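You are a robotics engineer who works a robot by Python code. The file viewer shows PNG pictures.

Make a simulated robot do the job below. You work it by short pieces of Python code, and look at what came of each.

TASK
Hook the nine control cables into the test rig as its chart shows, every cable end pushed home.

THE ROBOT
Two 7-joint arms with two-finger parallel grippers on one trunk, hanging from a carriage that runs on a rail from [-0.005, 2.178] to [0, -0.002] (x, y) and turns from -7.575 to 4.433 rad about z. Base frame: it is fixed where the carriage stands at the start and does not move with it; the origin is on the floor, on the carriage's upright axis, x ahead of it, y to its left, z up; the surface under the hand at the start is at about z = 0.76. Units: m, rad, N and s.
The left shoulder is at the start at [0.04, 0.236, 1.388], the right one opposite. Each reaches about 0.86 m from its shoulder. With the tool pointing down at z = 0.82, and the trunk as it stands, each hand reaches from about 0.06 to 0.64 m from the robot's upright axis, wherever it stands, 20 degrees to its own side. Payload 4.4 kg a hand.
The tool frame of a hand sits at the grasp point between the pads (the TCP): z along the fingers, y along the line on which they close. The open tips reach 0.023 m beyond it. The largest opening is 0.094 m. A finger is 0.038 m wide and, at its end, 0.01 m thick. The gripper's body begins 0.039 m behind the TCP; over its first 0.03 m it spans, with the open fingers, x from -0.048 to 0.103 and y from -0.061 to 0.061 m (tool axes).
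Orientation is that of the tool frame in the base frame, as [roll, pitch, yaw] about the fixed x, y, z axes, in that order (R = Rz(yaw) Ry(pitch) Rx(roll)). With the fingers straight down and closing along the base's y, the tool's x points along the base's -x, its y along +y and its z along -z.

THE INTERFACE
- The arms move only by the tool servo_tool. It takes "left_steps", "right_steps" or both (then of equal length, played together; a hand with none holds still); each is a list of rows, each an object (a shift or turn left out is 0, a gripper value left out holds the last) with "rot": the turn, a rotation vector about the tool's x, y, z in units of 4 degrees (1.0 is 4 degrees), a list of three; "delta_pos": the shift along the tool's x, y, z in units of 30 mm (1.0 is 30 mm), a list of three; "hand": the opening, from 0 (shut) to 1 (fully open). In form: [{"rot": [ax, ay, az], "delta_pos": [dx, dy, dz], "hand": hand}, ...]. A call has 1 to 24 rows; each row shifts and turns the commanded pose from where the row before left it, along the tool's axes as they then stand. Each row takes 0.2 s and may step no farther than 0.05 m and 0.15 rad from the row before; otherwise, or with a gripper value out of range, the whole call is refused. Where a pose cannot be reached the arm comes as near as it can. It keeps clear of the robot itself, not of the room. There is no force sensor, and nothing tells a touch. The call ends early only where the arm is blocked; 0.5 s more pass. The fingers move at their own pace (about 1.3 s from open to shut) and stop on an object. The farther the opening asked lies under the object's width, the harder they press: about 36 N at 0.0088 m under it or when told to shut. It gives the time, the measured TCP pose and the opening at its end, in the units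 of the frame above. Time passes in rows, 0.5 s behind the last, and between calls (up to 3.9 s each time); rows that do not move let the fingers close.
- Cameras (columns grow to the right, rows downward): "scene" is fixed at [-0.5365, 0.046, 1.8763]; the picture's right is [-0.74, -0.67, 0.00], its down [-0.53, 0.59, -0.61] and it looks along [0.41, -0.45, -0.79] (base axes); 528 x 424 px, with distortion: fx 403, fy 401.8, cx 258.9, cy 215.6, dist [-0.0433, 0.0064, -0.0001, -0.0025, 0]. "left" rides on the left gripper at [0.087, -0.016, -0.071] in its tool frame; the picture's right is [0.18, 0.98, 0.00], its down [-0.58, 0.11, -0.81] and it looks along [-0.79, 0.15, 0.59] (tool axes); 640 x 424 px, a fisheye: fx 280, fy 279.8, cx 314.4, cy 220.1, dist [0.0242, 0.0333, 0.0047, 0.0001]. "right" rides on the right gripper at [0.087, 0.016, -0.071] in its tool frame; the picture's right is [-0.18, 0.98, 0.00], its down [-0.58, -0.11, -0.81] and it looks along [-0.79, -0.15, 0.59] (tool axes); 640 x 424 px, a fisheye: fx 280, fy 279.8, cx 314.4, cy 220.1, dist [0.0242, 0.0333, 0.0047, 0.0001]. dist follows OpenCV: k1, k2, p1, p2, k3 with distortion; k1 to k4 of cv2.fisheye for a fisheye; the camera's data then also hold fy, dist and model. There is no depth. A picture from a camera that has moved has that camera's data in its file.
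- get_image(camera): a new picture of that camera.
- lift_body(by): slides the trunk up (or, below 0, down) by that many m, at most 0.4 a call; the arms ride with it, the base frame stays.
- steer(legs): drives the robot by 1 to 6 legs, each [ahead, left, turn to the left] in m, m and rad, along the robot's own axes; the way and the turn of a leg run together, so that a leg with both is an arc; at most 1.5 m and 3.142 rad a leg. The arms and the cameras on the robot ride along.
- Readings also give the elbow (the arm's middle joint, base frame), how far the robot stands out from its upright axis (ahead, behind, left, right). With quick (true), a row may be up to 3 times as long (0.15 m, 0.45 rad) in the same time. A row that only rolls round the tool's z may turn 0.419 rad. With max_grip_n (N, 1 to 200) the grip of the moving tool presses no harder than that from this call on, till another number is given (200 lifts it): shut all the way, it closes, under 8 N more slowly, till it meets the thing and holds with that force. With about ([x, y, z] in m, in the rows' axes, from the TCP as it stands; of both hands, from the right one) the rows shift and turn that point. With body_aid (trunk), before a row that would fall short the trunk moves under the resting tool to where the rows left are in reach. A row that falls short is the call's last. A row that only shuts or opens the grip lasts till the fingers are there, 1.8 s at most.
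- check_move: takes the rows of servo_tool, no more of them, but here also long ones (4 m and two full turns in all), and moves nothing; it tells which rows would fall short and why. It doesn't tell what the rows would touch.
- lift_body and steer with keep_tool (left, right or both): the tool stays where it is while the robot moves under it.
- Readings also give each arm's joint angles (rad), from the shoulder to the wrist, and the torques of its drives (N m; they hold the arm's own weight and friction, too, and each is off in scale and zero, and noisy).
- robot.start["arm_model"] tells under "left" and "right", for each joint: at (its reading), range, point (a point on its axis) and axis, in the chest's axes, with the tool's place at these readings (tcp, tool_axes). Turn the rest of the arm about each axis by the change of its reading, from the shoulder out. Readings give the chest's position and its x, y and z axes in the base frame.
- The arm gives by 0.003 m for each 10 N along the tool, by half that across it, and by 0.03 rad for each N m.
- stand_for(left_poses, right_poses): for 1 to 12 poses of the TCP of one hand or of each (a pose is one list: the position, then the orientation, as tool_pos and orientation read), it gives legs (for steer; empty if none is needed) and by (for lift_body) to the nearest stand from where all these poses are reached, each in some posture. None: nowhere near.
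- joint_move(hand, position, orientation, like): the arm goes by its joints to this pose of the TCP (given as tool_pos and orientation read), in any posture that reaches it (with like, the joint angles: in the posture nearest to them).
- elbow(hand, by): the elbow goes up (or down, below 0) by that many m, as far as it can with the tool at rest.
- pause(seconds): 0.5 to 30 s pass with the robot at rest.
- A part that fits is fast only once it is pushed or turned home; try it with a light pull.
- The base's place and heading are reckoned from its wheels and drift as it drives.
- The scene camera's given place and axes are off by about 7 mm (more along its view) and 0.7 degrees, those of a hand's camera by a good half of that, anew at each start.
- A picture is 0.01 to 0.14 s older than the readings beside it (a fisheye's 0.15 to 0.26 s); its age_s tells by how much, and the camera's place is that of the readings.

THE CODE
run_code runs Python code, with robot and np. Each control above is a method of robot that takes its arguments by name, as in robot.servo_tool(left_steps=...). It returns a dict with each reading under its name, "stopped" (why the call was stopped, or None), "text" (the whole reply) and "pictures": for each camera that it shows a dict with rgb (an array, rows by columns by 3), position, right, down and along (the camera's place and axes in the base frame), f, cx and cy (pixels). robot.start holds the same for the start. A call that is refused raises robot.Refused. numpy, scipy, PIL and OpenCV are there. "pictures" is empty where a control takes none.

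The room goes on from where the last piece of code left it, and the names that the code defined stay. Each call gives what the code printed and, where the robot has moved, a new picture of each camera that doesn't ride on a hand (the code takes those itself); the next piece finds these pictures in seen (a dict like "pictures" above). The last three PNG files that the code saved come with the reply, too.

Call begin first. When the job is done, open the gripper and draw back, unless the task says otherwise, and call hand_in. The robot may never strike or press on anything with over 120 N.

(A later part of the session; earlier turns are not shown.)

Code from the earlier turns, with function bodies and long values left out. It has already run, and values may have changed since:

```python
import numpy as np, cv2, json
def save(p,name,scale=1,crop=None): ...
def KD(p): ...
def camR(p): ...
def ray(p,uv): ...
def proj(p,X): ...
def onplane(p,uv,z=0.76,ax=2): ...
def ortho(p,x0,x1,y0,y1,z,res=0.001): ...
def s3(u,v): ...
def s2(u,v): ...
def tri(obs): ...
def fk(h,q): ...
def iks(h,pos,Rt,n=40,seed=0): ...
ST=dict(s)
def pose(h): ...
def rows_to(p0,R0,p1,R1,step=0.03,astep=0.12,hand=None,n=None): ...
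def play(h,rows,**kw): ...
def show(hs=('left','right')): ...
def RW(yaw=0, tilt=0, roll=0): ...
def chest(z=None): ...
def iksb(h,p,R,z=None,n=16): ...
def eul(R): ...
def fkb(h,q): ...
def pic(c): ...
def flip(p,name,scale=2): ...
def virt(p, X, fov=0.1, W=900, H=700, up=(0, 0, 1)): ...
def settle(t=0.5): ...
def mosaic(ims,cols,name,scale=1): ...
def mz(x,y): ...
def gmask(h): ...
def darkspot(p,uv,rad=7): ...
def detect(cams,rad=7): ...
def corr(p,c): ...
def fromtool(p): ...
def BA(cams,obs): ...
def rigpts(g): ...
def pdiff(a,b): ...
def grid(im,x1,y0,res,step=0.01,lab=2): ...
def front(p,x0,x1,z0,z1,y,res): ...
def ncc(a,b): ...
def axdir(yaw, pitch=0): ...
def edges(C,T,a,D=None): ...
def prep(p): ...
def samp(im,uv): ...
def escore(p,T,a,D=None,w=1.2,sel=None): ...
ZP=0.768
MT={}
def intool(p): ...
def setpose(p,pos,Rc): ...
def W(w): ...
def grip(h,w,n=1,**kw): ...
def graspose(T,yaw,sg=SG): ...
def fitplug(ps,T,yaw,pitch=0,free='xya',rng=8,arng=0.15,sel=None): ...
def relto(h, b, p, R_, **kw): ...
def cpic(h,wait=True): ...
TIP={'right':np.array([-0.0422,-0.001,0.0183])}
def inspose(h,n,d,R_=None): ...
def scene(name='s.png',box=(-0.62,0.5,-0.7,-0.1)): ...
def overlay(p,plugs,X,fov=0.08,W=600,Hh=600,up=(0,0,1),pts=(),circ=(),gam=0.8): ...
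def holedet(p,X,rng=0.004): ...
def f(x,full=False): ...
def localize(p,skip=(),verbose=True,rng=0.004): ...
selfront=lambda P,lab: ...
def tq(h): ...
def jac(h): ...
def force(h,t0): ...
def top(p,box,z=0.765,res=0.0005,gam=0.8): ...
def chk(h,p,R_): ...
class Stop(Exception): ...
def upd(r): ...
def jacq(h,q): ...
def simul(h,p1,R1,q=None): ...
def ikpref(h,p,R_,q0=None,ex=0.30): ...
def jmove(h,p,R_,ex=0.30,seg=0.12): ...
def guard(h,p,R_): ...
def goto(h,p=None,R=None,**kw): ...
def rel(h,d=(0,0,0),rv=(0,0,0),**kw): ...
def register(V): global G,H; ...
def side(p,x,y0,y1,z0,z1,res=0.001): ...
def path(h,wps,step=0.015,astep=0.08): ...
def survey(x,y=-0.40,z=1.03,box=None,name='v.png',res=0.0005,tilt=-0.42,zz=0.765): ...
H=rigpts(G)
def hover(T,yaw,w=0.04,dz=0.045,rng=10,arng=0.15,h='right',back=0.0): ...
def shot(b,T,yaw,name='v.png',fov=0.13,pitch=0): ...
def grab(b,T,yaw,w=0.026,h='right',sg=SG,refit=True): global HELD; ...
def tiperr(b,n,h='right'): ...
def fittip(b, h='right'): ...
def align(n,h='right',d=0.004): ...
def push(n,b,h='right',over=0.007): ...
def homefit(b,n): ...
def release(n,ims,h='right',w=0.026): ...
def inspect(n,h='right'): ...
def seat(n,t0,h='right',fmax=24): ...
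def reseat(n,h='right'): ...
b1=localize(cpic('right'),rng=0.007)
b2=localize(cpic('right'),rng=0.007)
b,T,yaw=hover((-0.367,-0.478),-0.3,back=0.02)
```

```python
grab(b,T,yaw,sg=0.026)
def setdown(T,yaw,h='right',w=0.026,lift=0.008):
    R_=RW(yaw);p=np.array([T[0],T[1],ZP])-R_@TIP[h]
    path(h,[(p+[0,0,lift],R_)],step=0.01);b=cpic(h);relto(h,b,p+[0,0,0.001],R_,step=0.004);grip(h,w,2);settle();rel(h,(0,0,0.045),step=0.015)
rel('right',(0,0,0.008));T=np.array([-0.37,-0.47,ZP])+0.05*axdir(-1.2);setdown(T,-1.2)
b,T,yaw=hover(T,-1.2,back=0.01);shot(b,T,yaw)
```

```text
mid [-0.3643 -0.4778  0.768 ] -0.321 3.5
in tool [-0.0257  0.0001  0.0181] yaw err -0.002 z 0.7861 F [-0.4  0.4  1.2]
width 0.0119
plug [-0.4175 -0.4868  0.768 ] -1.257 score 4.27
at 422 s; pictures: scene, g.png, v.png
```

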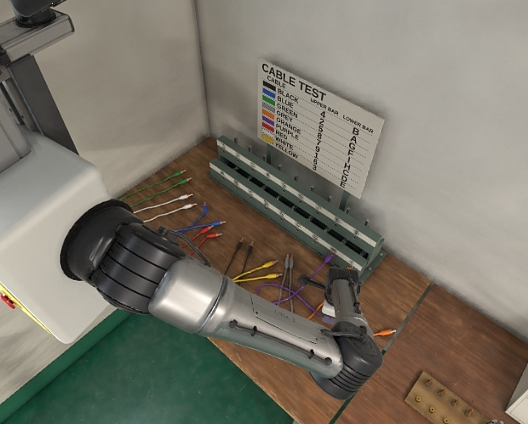

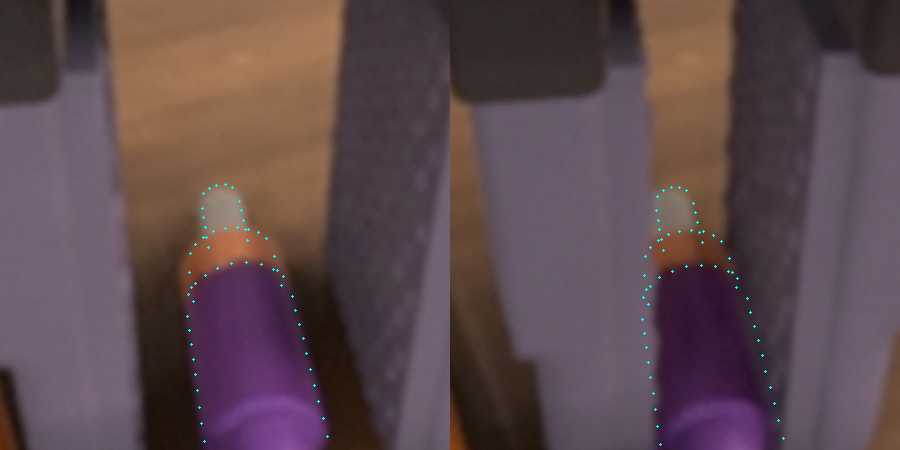

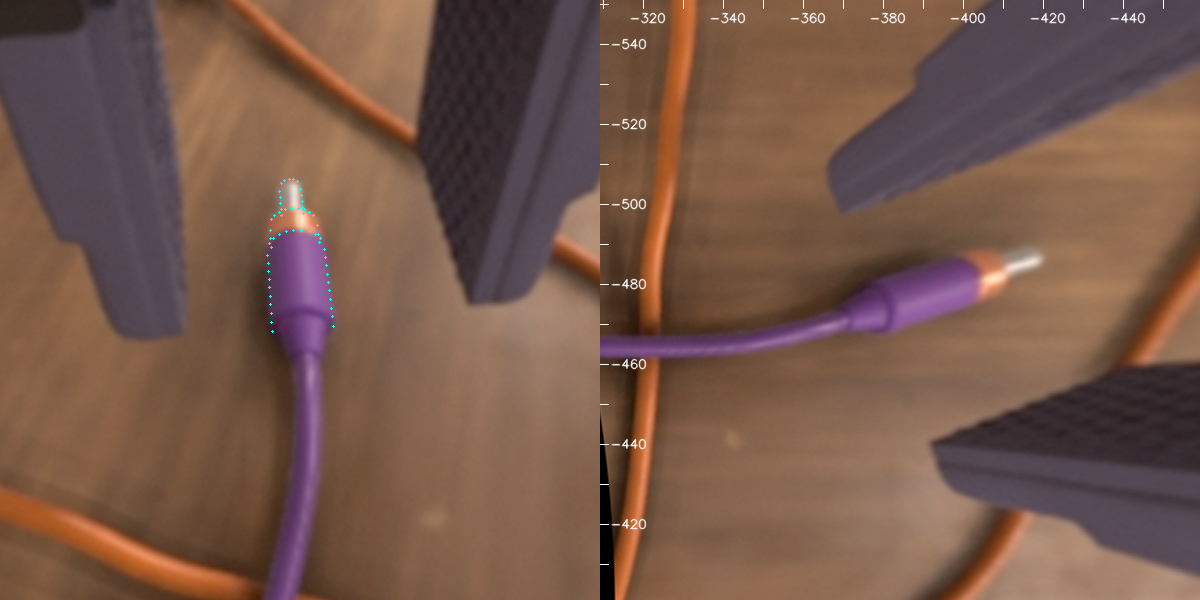

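```python
def push(n,b,h='right',fmax=18):
    t0=tq(h);y=tiperr(b,n,h)[1];ims=[overlay(b,[(b['tp']+b['tR']@TIP[h],-b['tR'][:,0])],H[n],0.045,400,400,circ=[H[n]])]
    def look():
        b=localize(cpic(h),skip=n,verbose=False,rng=0.007);e=tiperr(b,n,h);F=force(h,t0);print('  tip',(e*1000).round(1),'F',F.round(1));return b,e,F
    rel(h,(0,-(y+0.007),0),step=0.0015);b,e,F=look();ims.append(overlay(b,[],H[n],0.045,400,400))
    if e[1]>-0.003 or -F[1]>12:
        rel(h,(0,0.012,0),step=0.003);mosaic(ims,2,'i.png');raise Stop('pin did not enter')
    rel(h,(0,-0.0135,0.0005),step=0.0015);b,e,F=look();tot=0.006;up=0.0005
    while tot<0.0135:
        e0=e;rel(h,(0,-0.002,0.0004),step=0.001);tot+=0.002;up+=0.0004;b,e,F=look()
        if (-F[1]>fmax and e[1]<-0.0132 and e0[1]-e[1]<0.0007) or -F[1]>34: break
    ims.append(overlay(b,[],H[n],0.045,400,400));print('slip',np.round(fittip(b,h),4))
    rel(h,(0,tot-0.001,-up),step=0.002);b,e,F=look()
    if e[1]>-0.0130: mosaic(ims,3,'i.png');raise Stop('not home')
    return ims
def front_of(n,h='right',via=(),d=0.03,step=0.012):
    p,R_=inspose(h,n,d);path(h,list(via)+[(p,R_)],step=step)
grab(b,T,yaw);rel('right',(0,0,0.04),step=0.01)
front_of('9',via=[((-0.34,-0.50,0.88),RW(-0.6)),((-0.29,-0.57,0.905),RW(0))]);b=align('9')
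flip(b,'v.png',1.5)
```

```text
mid [-0.4177 -0.4859  0.768 ] -1.264 3.77
in tool [-0.0426  0.0009  0.0178] yaw err 0.012 z 0.7856 F [ 0.2 -2.9 -4.6]
width 0.0116
right holes EFG678 res 0.09 shift mm [-0.1  0.1  0.5]
slip z [-0.0004  3.1621]
right holes FG678 res 0.11 shift mm [-0.4  0.6  0.7]
err mm [ 0.1  2.8 -0.8]
err mm [0.1 3.1 0. ]
at 438 s; pictures: scene, g.png, v.png
```

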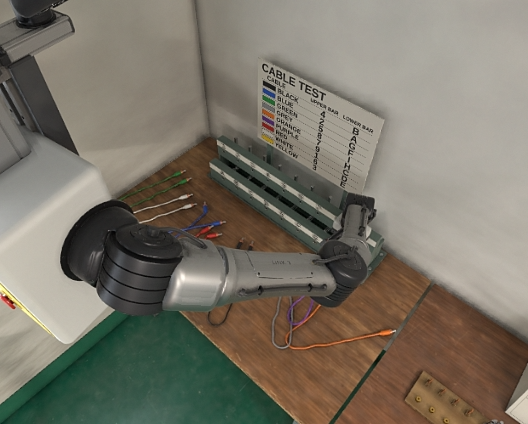

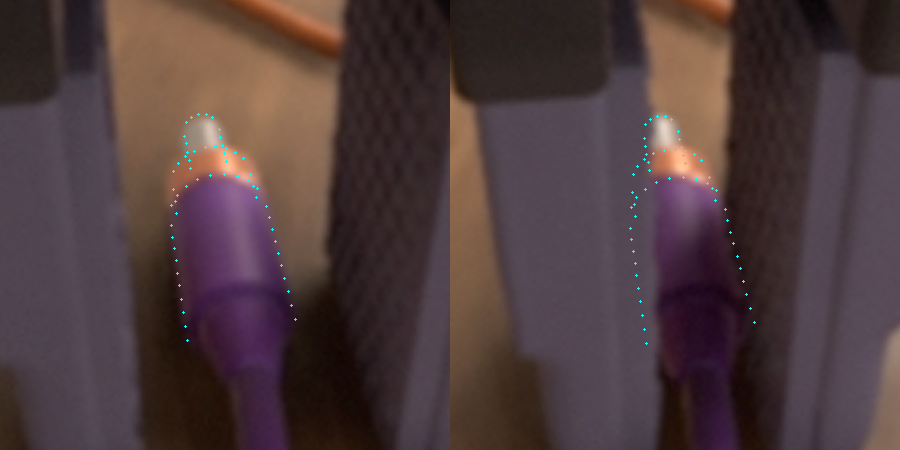

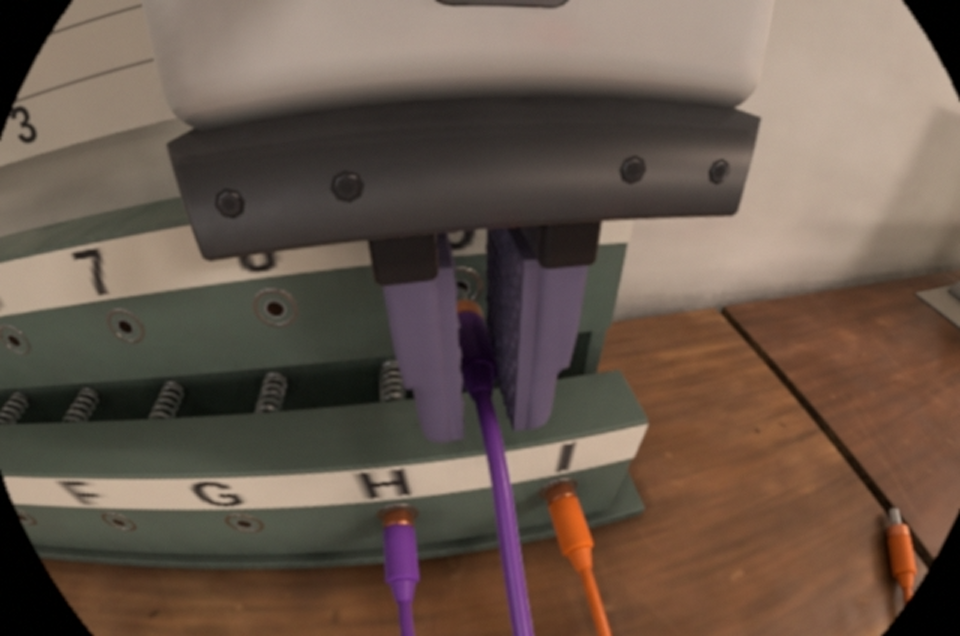

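```python
ims=push('9',b);release('9',ims)
b=survey(-0.17,z=1.06,box=(-0.42,0.12,-0.66,-0.2))
```

```text
tip [-0.6 -5.5 -0.2] F [ 0.2 -3.5 -1.2]
  tip [ -0.8 -13.6  -1.9] F [  0.8 -19.1  -9. ]
  tip [ -0.8 -13.7  -2.1] F [  0.6 -22.4  -8.7]
slip [-0.001   2.3939]
  tip [ -0.8 -13.6  -2.1] F [ 1.4 -8.7 -4.5]
9 depth by picture (np.float64(12.6), np.float64(4.58))
at 453 s; pictures: scene, i.png, v.png
```

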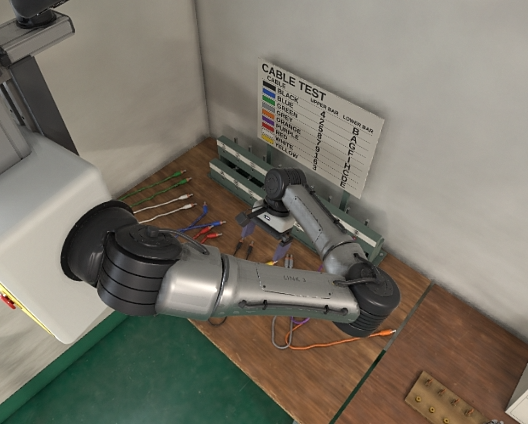

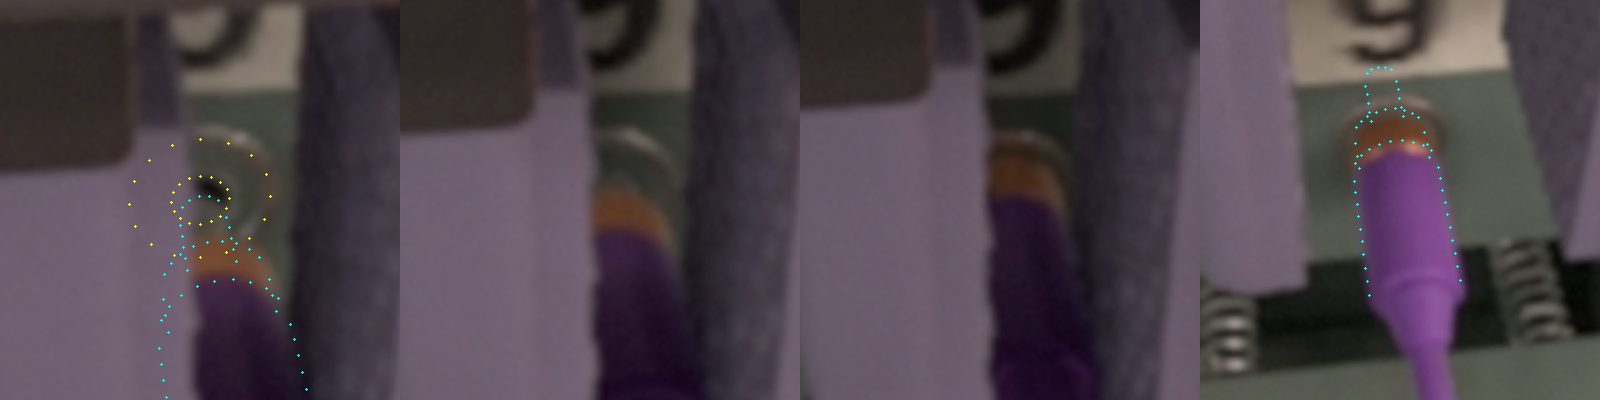

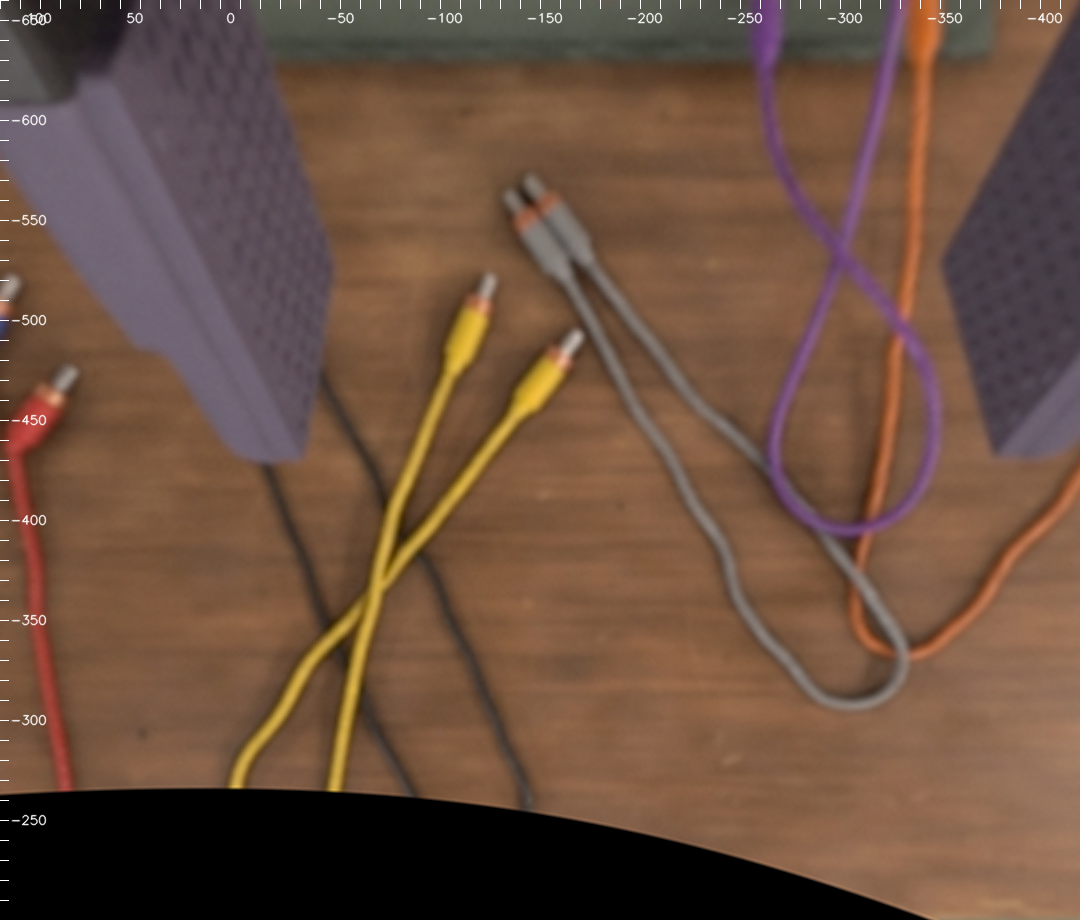

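```python
goto('right',(-0.1,-0.45,1.03),RW(0,-0.2));upd(robot.steer(legs=[[0,0,0.45]]))
b=survey(0.16,y=-0.38,z=1.05,box=(-0.08,0.46,-0.66,-0.18));show()
```

```text
left [0.2617 0.0622 0.841 ] [3.138 0.6   1.274] w 0.0942 q [-0.937  0.175  0.126  2.035  0.88  -0.838 -1.306] elb [0.1168 0.3673 1.1478]
right [ 0.1594 -0.3803  1.051 ] [-3.141 -0.421  1.565] w 0.094 q [ 0.88   0.553 -1.222  1.84   1.415 -1.583  1.778] elb [-0.1658 -0.4758  1.1816]
t 457.5 base [-0.0014, 0.0044, -0.976] chest [-0.0005, 0.0019, 1.3886] out [0.522, 0.308, 0.385, 0.48]
at 458 s; pictures: scene, v.png
```

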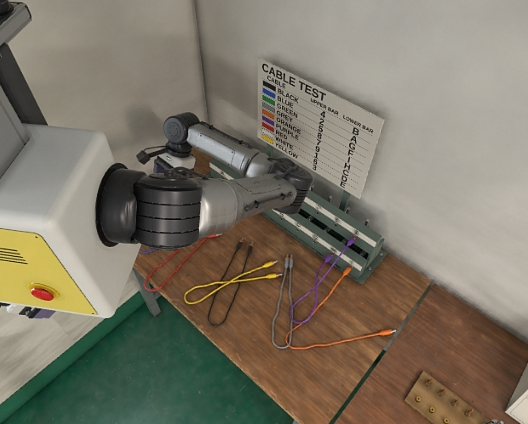

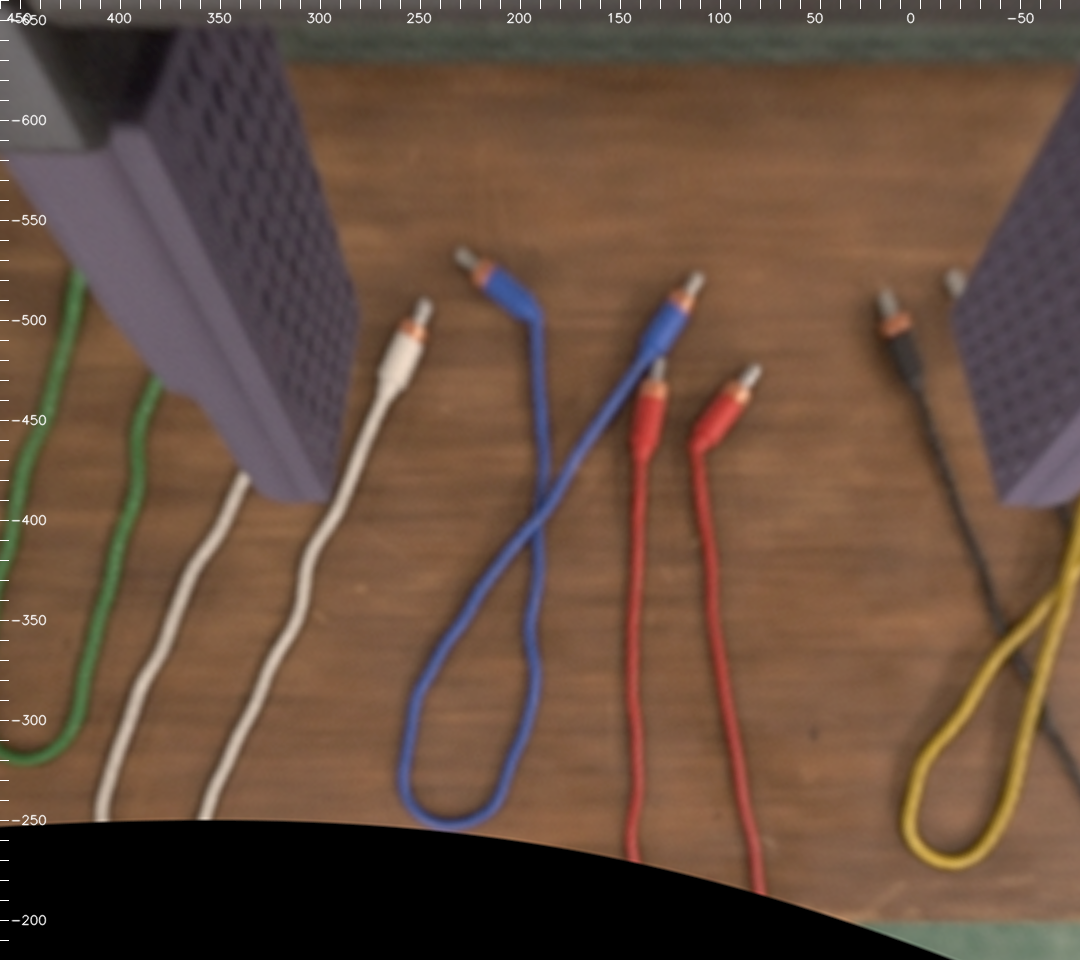

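```python
import types
_grab=grab
def grab(b,T,yaw,**kw):
    _grab(b,T,yaw,**kw);TIP[kw.get('h','right')][1]=0.0
b,T,yaw=hover((0.229,-0.533),0.9,back=0.01);shot(b,T,yaw)
```

```text
plug [ 0.2306 -0.5313  0.768 ] 0.886 score 4.18
at 463 s; pictures: scene, v.png
```

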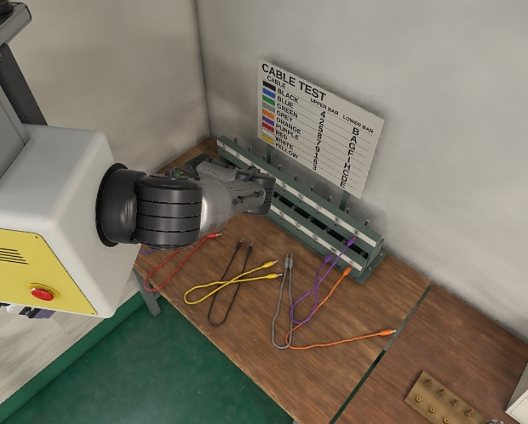

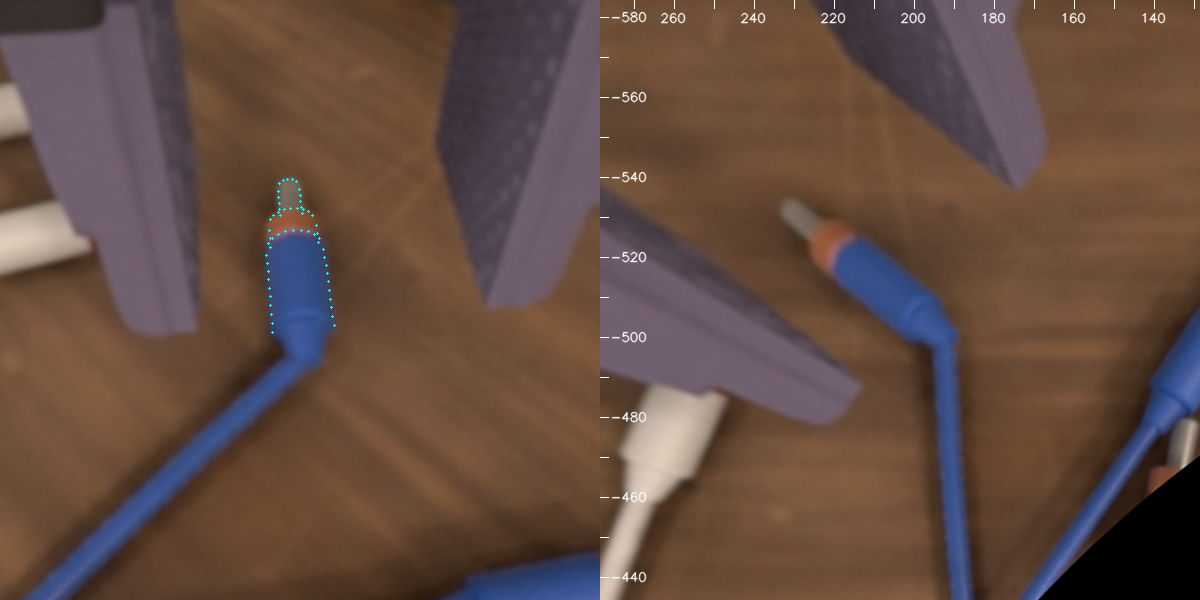

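```python
grab(b,T,yaw,w=0.036,sg=0.039);print('slip',fittip(cpic('right',False)))
rel('right',(0,0,0.025),step=0.01)
front_of('A',via=[((0.225,-0.53,0.822),RW(0.2))]);b=align('A')
flip(b,'v.png',1.5)
```

```text
mid [ 0.2299 -0.531   0.768 ] 0.882 3.78
in tool [-0.0406  0.0004  0.0192] yaw err 0.006 z 0.7873 F [ 0.5 -0.4 -0.9]
width 0.0115
slip (np.float64(-0.0005999999999999985), np.float64(3.0642072134975478))
right holes CD5 res 0.04 shift mm [-0.2 -0.6  0.5]
slip z [-0.0008  3.2798]
right holes CD5 res 0.03 shift mm [ 0.1  0.6 -0.6]
err mm [-4.1 21.6  1.9]
err mm [-1.9 22.9  2.1]
err mm [-1.  24.4  0.2]
at 482 s; pictures: scene, g.png, v.png
```

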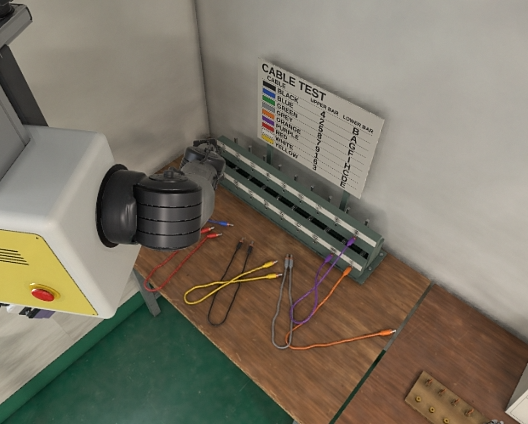

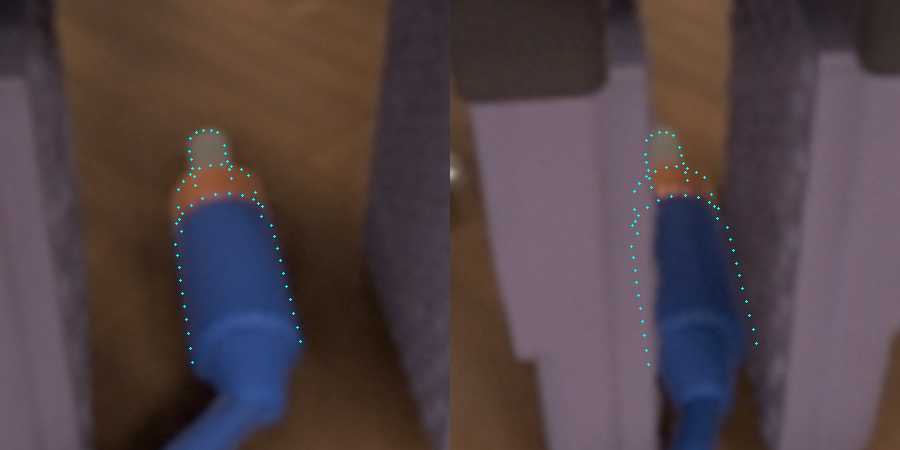

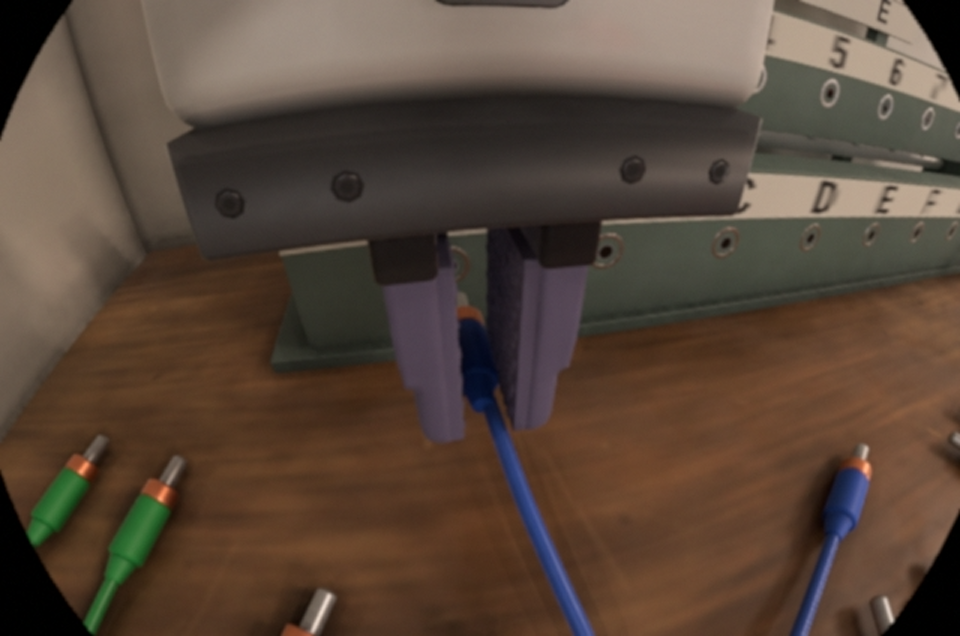

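```python
show(['right']);rel('right',(-0.01,0.015,0.005));upd(robot.lift_body(by=-0.13,keep_tool='right'));show()
front_of('A');b=align('A');e=tiperr(b,'A')
if np.hypot(e[0],e[2])<0.0012 and e[1]<0.007: ims=push('A',b);release('A',ims)
```

```text
right [ 0.2378 -0.5708  0.8254] [ 3.141 -0.002  1.572] w 0.0114 q [ 0.923 -0.035 -1.292  0.267  1.1   -1.026  0.935] elb [ 0.0379 -0.3905  1.1673]
t 481.7 base [-0.0014, 0.0044, -0.976] chest [0.0004, 0.0021, 1.3878] out [0.66, 0.309, 0.385, 0.295]
left [0.2611 0.062  0.7128] [3.138 0.6   1.274] w 0.0942 q [-0.939  0.176  0.126  2.039  0.878 -0.838 -1.304] elb [0.1171 0.3696 1.0132]
right [ 0.2259 -0.5569  0.8309] [-3.14   0.     1.571] w 0.0114 q [ 0.991  0.349 -1.323  1.162  1.058 -1.389  1.391] elb [-0.0807 -0.4734  1.0678]
t 485.1 base [-0.0014, 0.0044, -0.976] chest [0.0, 0.0017, 1.2574] out [0.644, 0.308, 0.385, 0.413]
right holes CD5 res 0.06 shift mm [ 0.8 -0.6  0.3]
slip z [-0.0008  3.1416]
right holes BCD45 res 0.13 shift mm [-0.4 -0.3  0.4]
err mm [2.2 4.4 0.2]
err mm [-0.9  4.2 -0.2]
err mm [-0.9  4.3 -0.2]
  tip [ 0.1 -5.3 -0.8] F [-1.8 -1.3 -0.1]
  tip [  0.2 -12.5  -0.6] F [  3.4 -15.   -7.2]
  tip [  0.1 -12.7  -1. ] F [  5.2 -20.7  -9.3]
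  tip [  0.1 -12.7  -1.2] F [  5.3 -22.5  -8.4]
  tip [  0.2 -12.9  -1.4] F [  6.4 -25.8  -8. ]
  tip [  0.  -14.3  -2.3] F [  6.  -27.5  -8.2]
slip [-0.0004  2.8208]
  tip [  0.2 -13.9  -1.9] F [-1.2 -1.3  3.4]
A depth by picture (np.float64(12.2), np.float64(4.8))
at 510 s; pictures: scene, i.png
```

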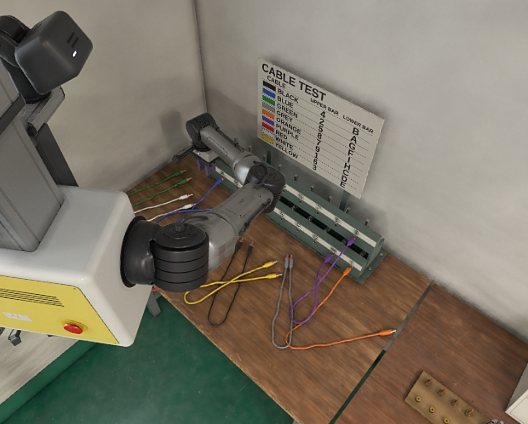

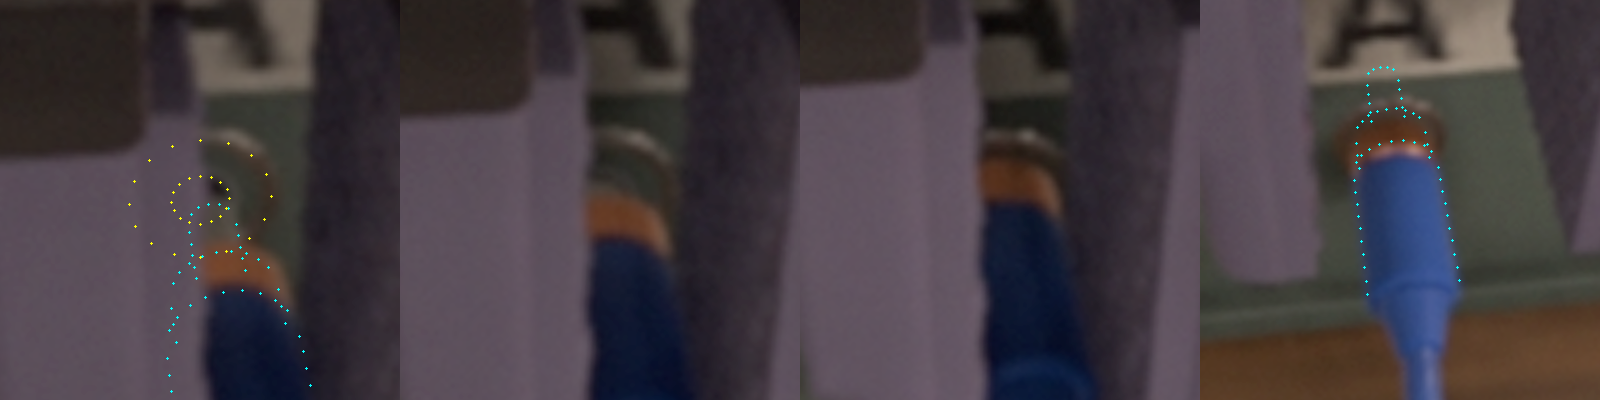

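```python
def topcheck(x,ns,row='low',yaw=1.57,z=None,res=0.0002):
    y0=H['E'][1] if row=='low' else H['5'][1];zz=H['E'][2] if row=='low' else H['5'][2]
    R_=RW(yaw,-0.5);c=np.array([x,y0+0.003,z or 1.085]);p=c-R_@MT['right'][0]
    p0=pose('right')[0]
    if p0[2]<p[2]-0.02: goto('right',[p0[0],min(-0.5,p0[1]+0.02),p[2]],None,hand=1.0)
    goto('right',p,R_,hand=1.0);b=localize(cpic('right'),rng=0.007)
    return [cv2.resize(top(b,(H[n][0]-0.02,H[n][0]+0.02,y0-0.015,y0+0.045),zz,0.00015)[:400,:266],(266,400)) for n in ns]
ims=topcheck(0.20,'A');mosaic(ims,1,'w.png')
b=survey(0.16,y=-0.45,z=1.0,box=(-0.08,0.42,-0.66,-0.28));show()
```

```text
no holes
left [0.2618 0.0619 0.7118] [3.138 0.599 1.273] w 0.0942 q [-0.939  0.176  0.126  2.04   0.878 -0.838 -1.302] elb [0.1171 0.37   1.0133]
right [ 0.1564 -0.45    0.9988] [ 3.136 -0.423  1.579] w 0.0942 q [ 1.278  0.654 -1.478  1.763  1.749 -1.478  1.665] elb [-0.1662 -0.5278  1.1674]
t 518.6 base [-0.0014, 0.0044, -0.976] chest [-0.0001, 0.0015, 1.2576] out [0.58, 0.308, 0.385, 0.508]
at 519 s; pictures: scene, w.png, v.png
```

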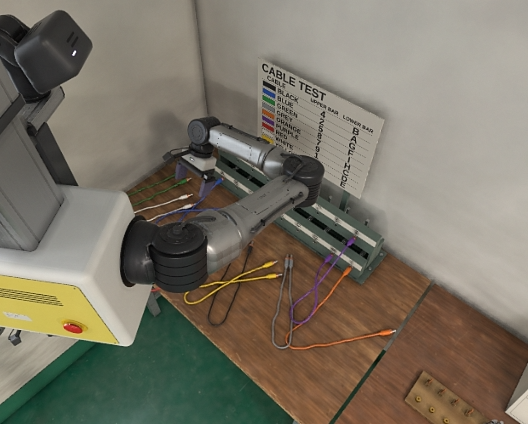

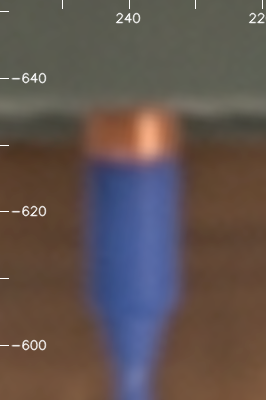

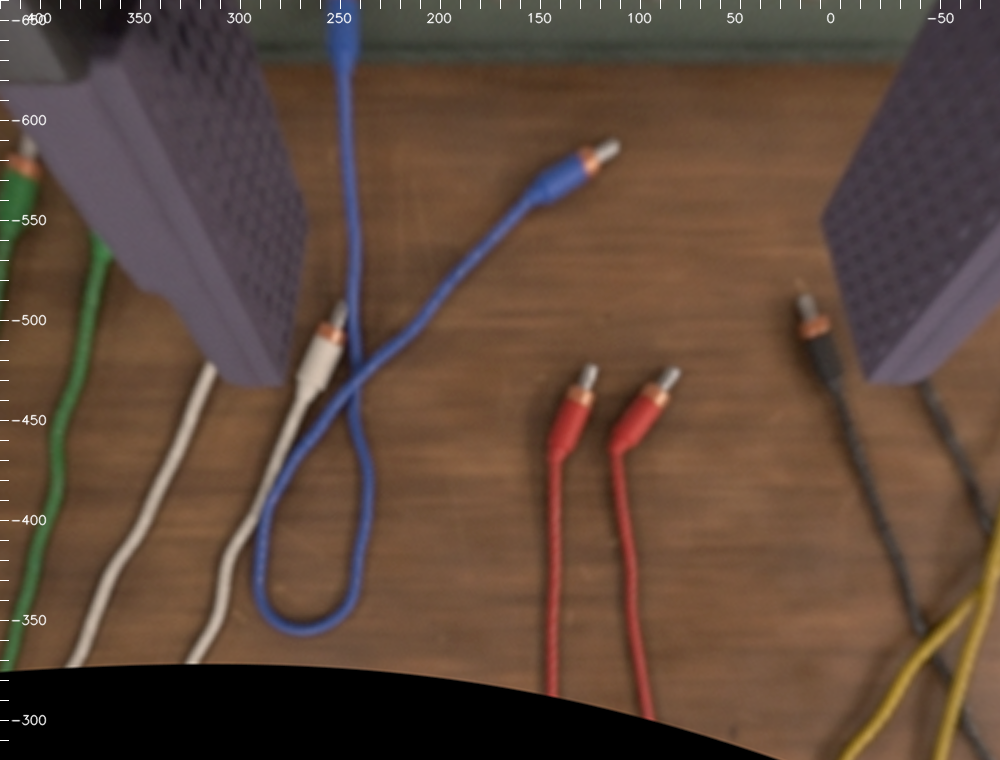

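```python
goto('right',(0.14,-0.52,0.90),RW(-0.5),hand=W(0.04))
b,T,yaw=hover((0.108,-0.586),-1.0,back=0.01);shot(b,T,yaw);show(['right'])
```

```text
plug [ 0.1126 -0.5868  0.768 ] -1.026 score 4.22
right [ 0.1507 -0.5567  0.8325] [3.141 0.001 0.572] w 0.0394 q [ 1.112  0.578 -1.599  1.424  1.216 -1.25   2.506] elb [-0.1498 -0.5104  1.1068]
t 523.5 base [-0.0014, 0.0044, -0.976] chest [-0.0003, 0.0016, 1.2552] out [0.601, 0.309, 0.385, 0.484]
at 523 s; pictures: scene, v.png
```

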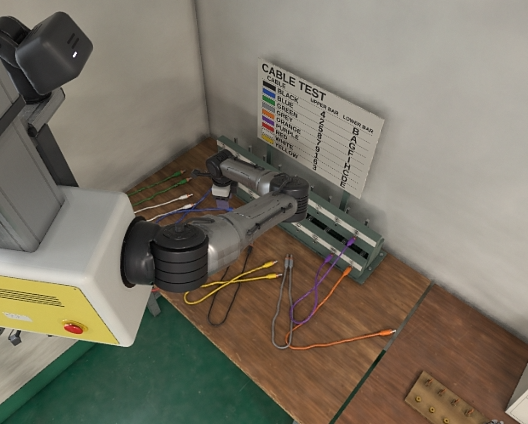

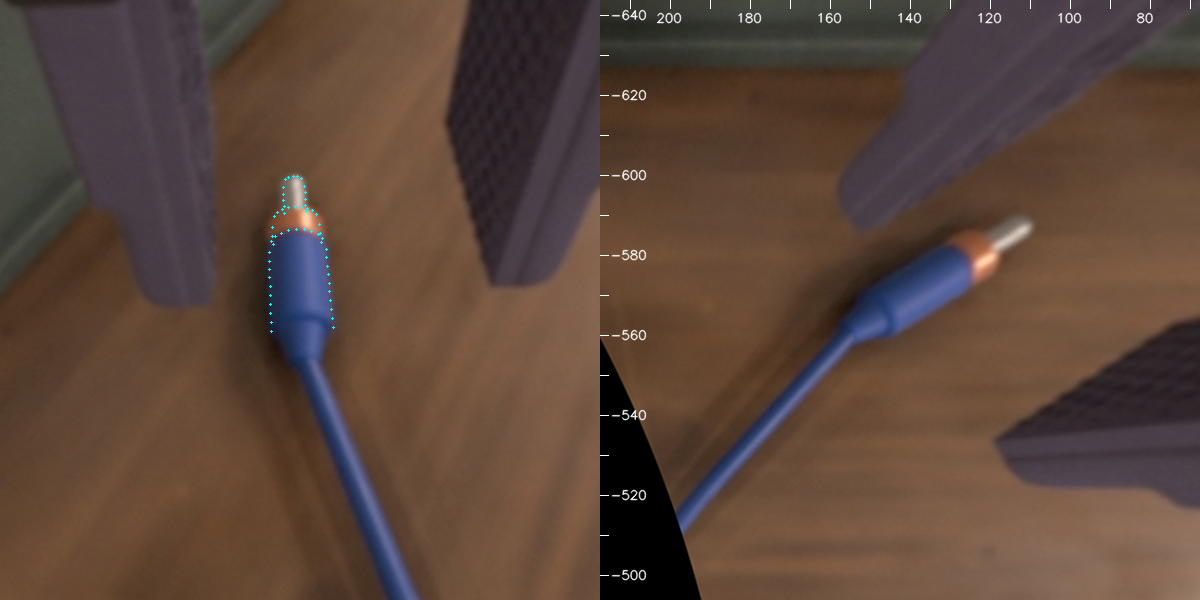

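```python
q=intool(b)
for uv in [mz(320,152),mz(136,172),mz(490,143)]: print(onplane(q,uv,-0.039,2))
def clear(p,R_,hx=0.048):
    C=np.array([[x,y,z] for x in(-hx,hx) for y in(-0.061,0.061) for z in(-0.039,-0.069)])@R_.T+p
    low=C[C[:,2]<0.85];return (low[:,1].min()-H['E'][1]) if len(low) else 1
print(clear(*graspose(T,yaw)),clear(*graspose(T,yaw),0.03))
a=cpic('left');save(overlay(a,[],pose('right')[0]+[0,0,0.06],0.3,700,600),'v.png')
```

```text
[[ 0.0221  0.0025 -0.039 ]]
[[ 0.0209  0.0497 -0.039 ]]
[[ 0.0218 -0.0499 -0.039 ]]
-0.005417963392390646 0.0039031543395828816
at 524 s; pictures: scene, v.png
```

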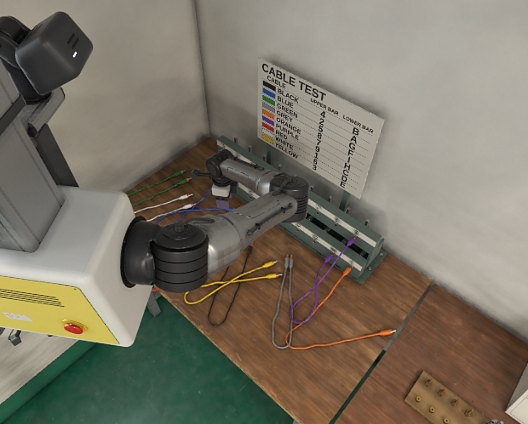

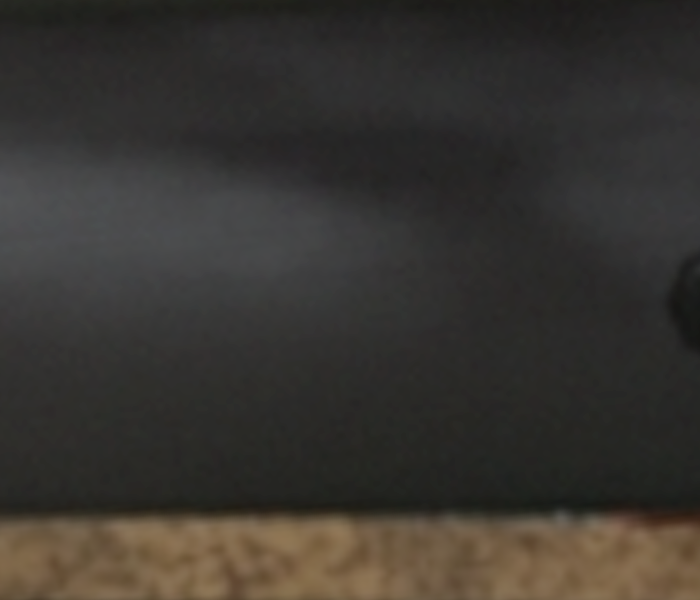

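```python
grab(b,T,yaw,sg=0.046,w=0.03);rel('right',(0,0.008,0.008))
path('right',[((0.19,-0.55,0.795),RW(-0.3))],step=0.01)
setdown((0.203,-0.605),0.0)
b,T,yaw=hover((0.08,-0.476),-0.75,back=0.01);shot(b,T,yaw)
```

```text
mid [ 0.1135 -0.5876  0.768 ] -1.025 3.71
in tool [-0.0473 -0.0004  0.0174] yaw err -0.001 z 0.7852 F [ 0.3 -0.3 -0.6]
width 0.0118
plug [ 0.0721 -0.45    0.768 ] -1.227 score 4.08
at 541 s; pictures: scene, g.png, v.png
```

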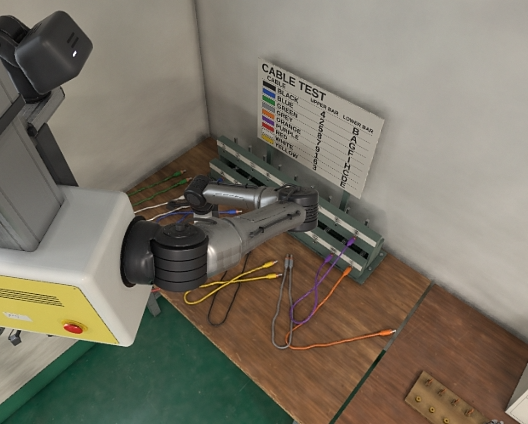

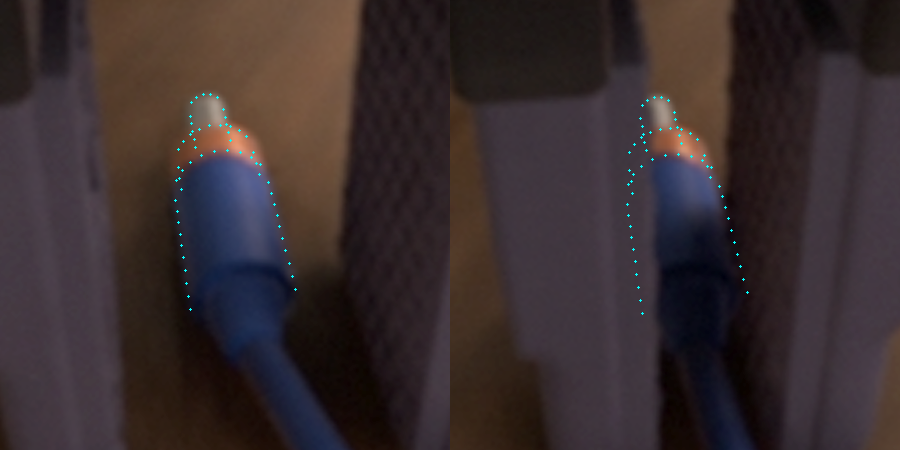

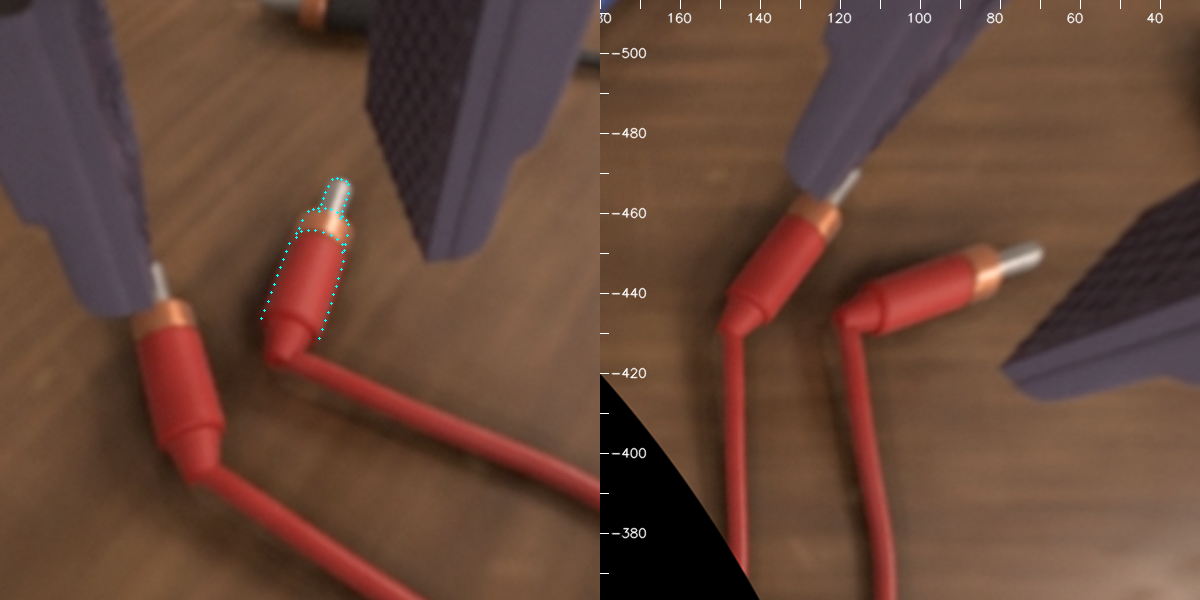

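```python
def pinch(x,y,yaw,h='right',w=0.02,z=0.7848):
    R_=RW(yaw);goto(h,(x,y,0.82),R_,hand=W(w));b=cpic(h);relto(h,b,(x,y,z),R_,step=0.006);grip(h,0,2);print('pinch width',ST[h+'_grip_width'])
def drop(h='right',w=0.022,up=0.045): grip(h,w,2);settle();rel(h,(0,0,up),step=0.015)
pinch(0.1135,-0.398,-0.13)
rel('right',(0,0,0.002));rel('right',(-0.03,0.055,0),step=0.008);rel('right',(-0.005,0.01,-0.001));drop()
goto('right',(0.085,-0.385,0.84),RW(0),hand=W(0.05));b=cpic('right');save(top(b,(0.0,0.2,-0.52,-0.32),ZP,0.0003),'v.png')
```

```text
pinch width 0.004
at 554 s; pictures: scene, v.png
```

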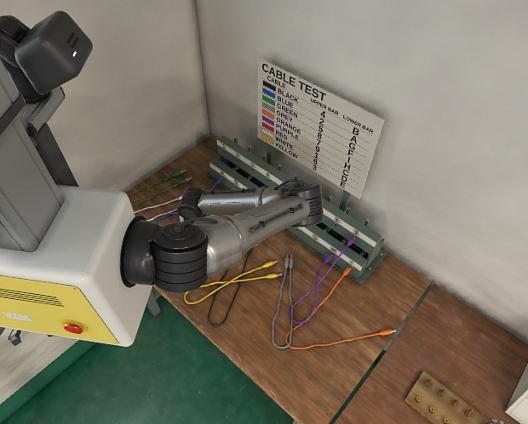

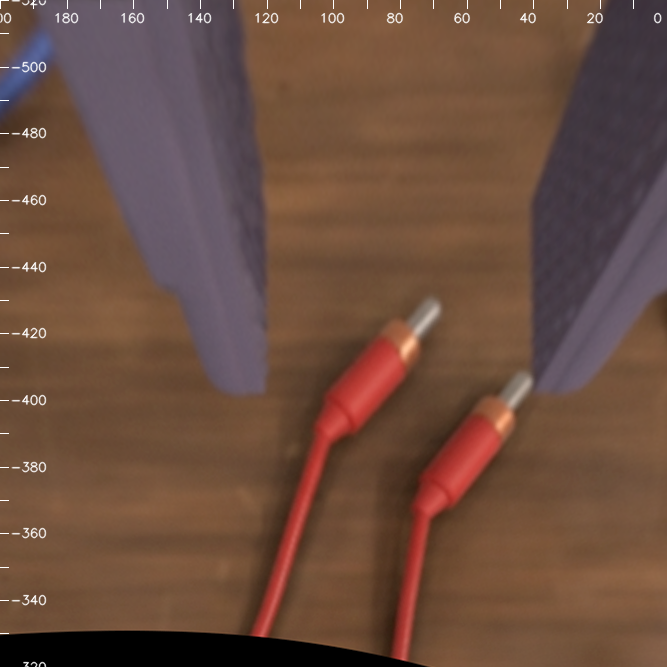

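```python
b,T,yaw=hover((0.039,-0.407),-0.69,back=0.005,rng=6);shot(b,T,yaw,'w.png')
grab(b,T,yaw,w=0.029,sg=0.040);print('slip',fittip(cpic('right',False)))
rel('right',(0,0,0.03),step=0.01)
front_of('C',via=[((0.07,-0.45,0.825),RW(-0.2)),((0.095,-0.52,0.825),RW(0))]);b=align('C')
flip(b,'v.png',1.5)
```

```text
plug [ 0.0418 -0.4058  0.768 ] -0.674 score 3.81
mid [ 0.0424 -0.4066  0.768 ] -0.678 3.53
in tool [-0.0397 -0.0004  0.0163] yaw err -0.0 z 0.7845 F [0.8 0.1 0.5]
width 0.0116
slip (np.float64(-0.00019999999999999836), np.float64(3.021300840091463))
right holes BEF17 res 0.11 shift mm [-0.6  0.2 -0.1]
slip z [-0.0006  2.8818]
right holes BDEF6 res 0.18 shift mm [-0.   0.2 -0.7]
err mm [ 0.2  4.3 -0.7]
at 572 s; pictures: scene, w.png, g.png, v.png
```

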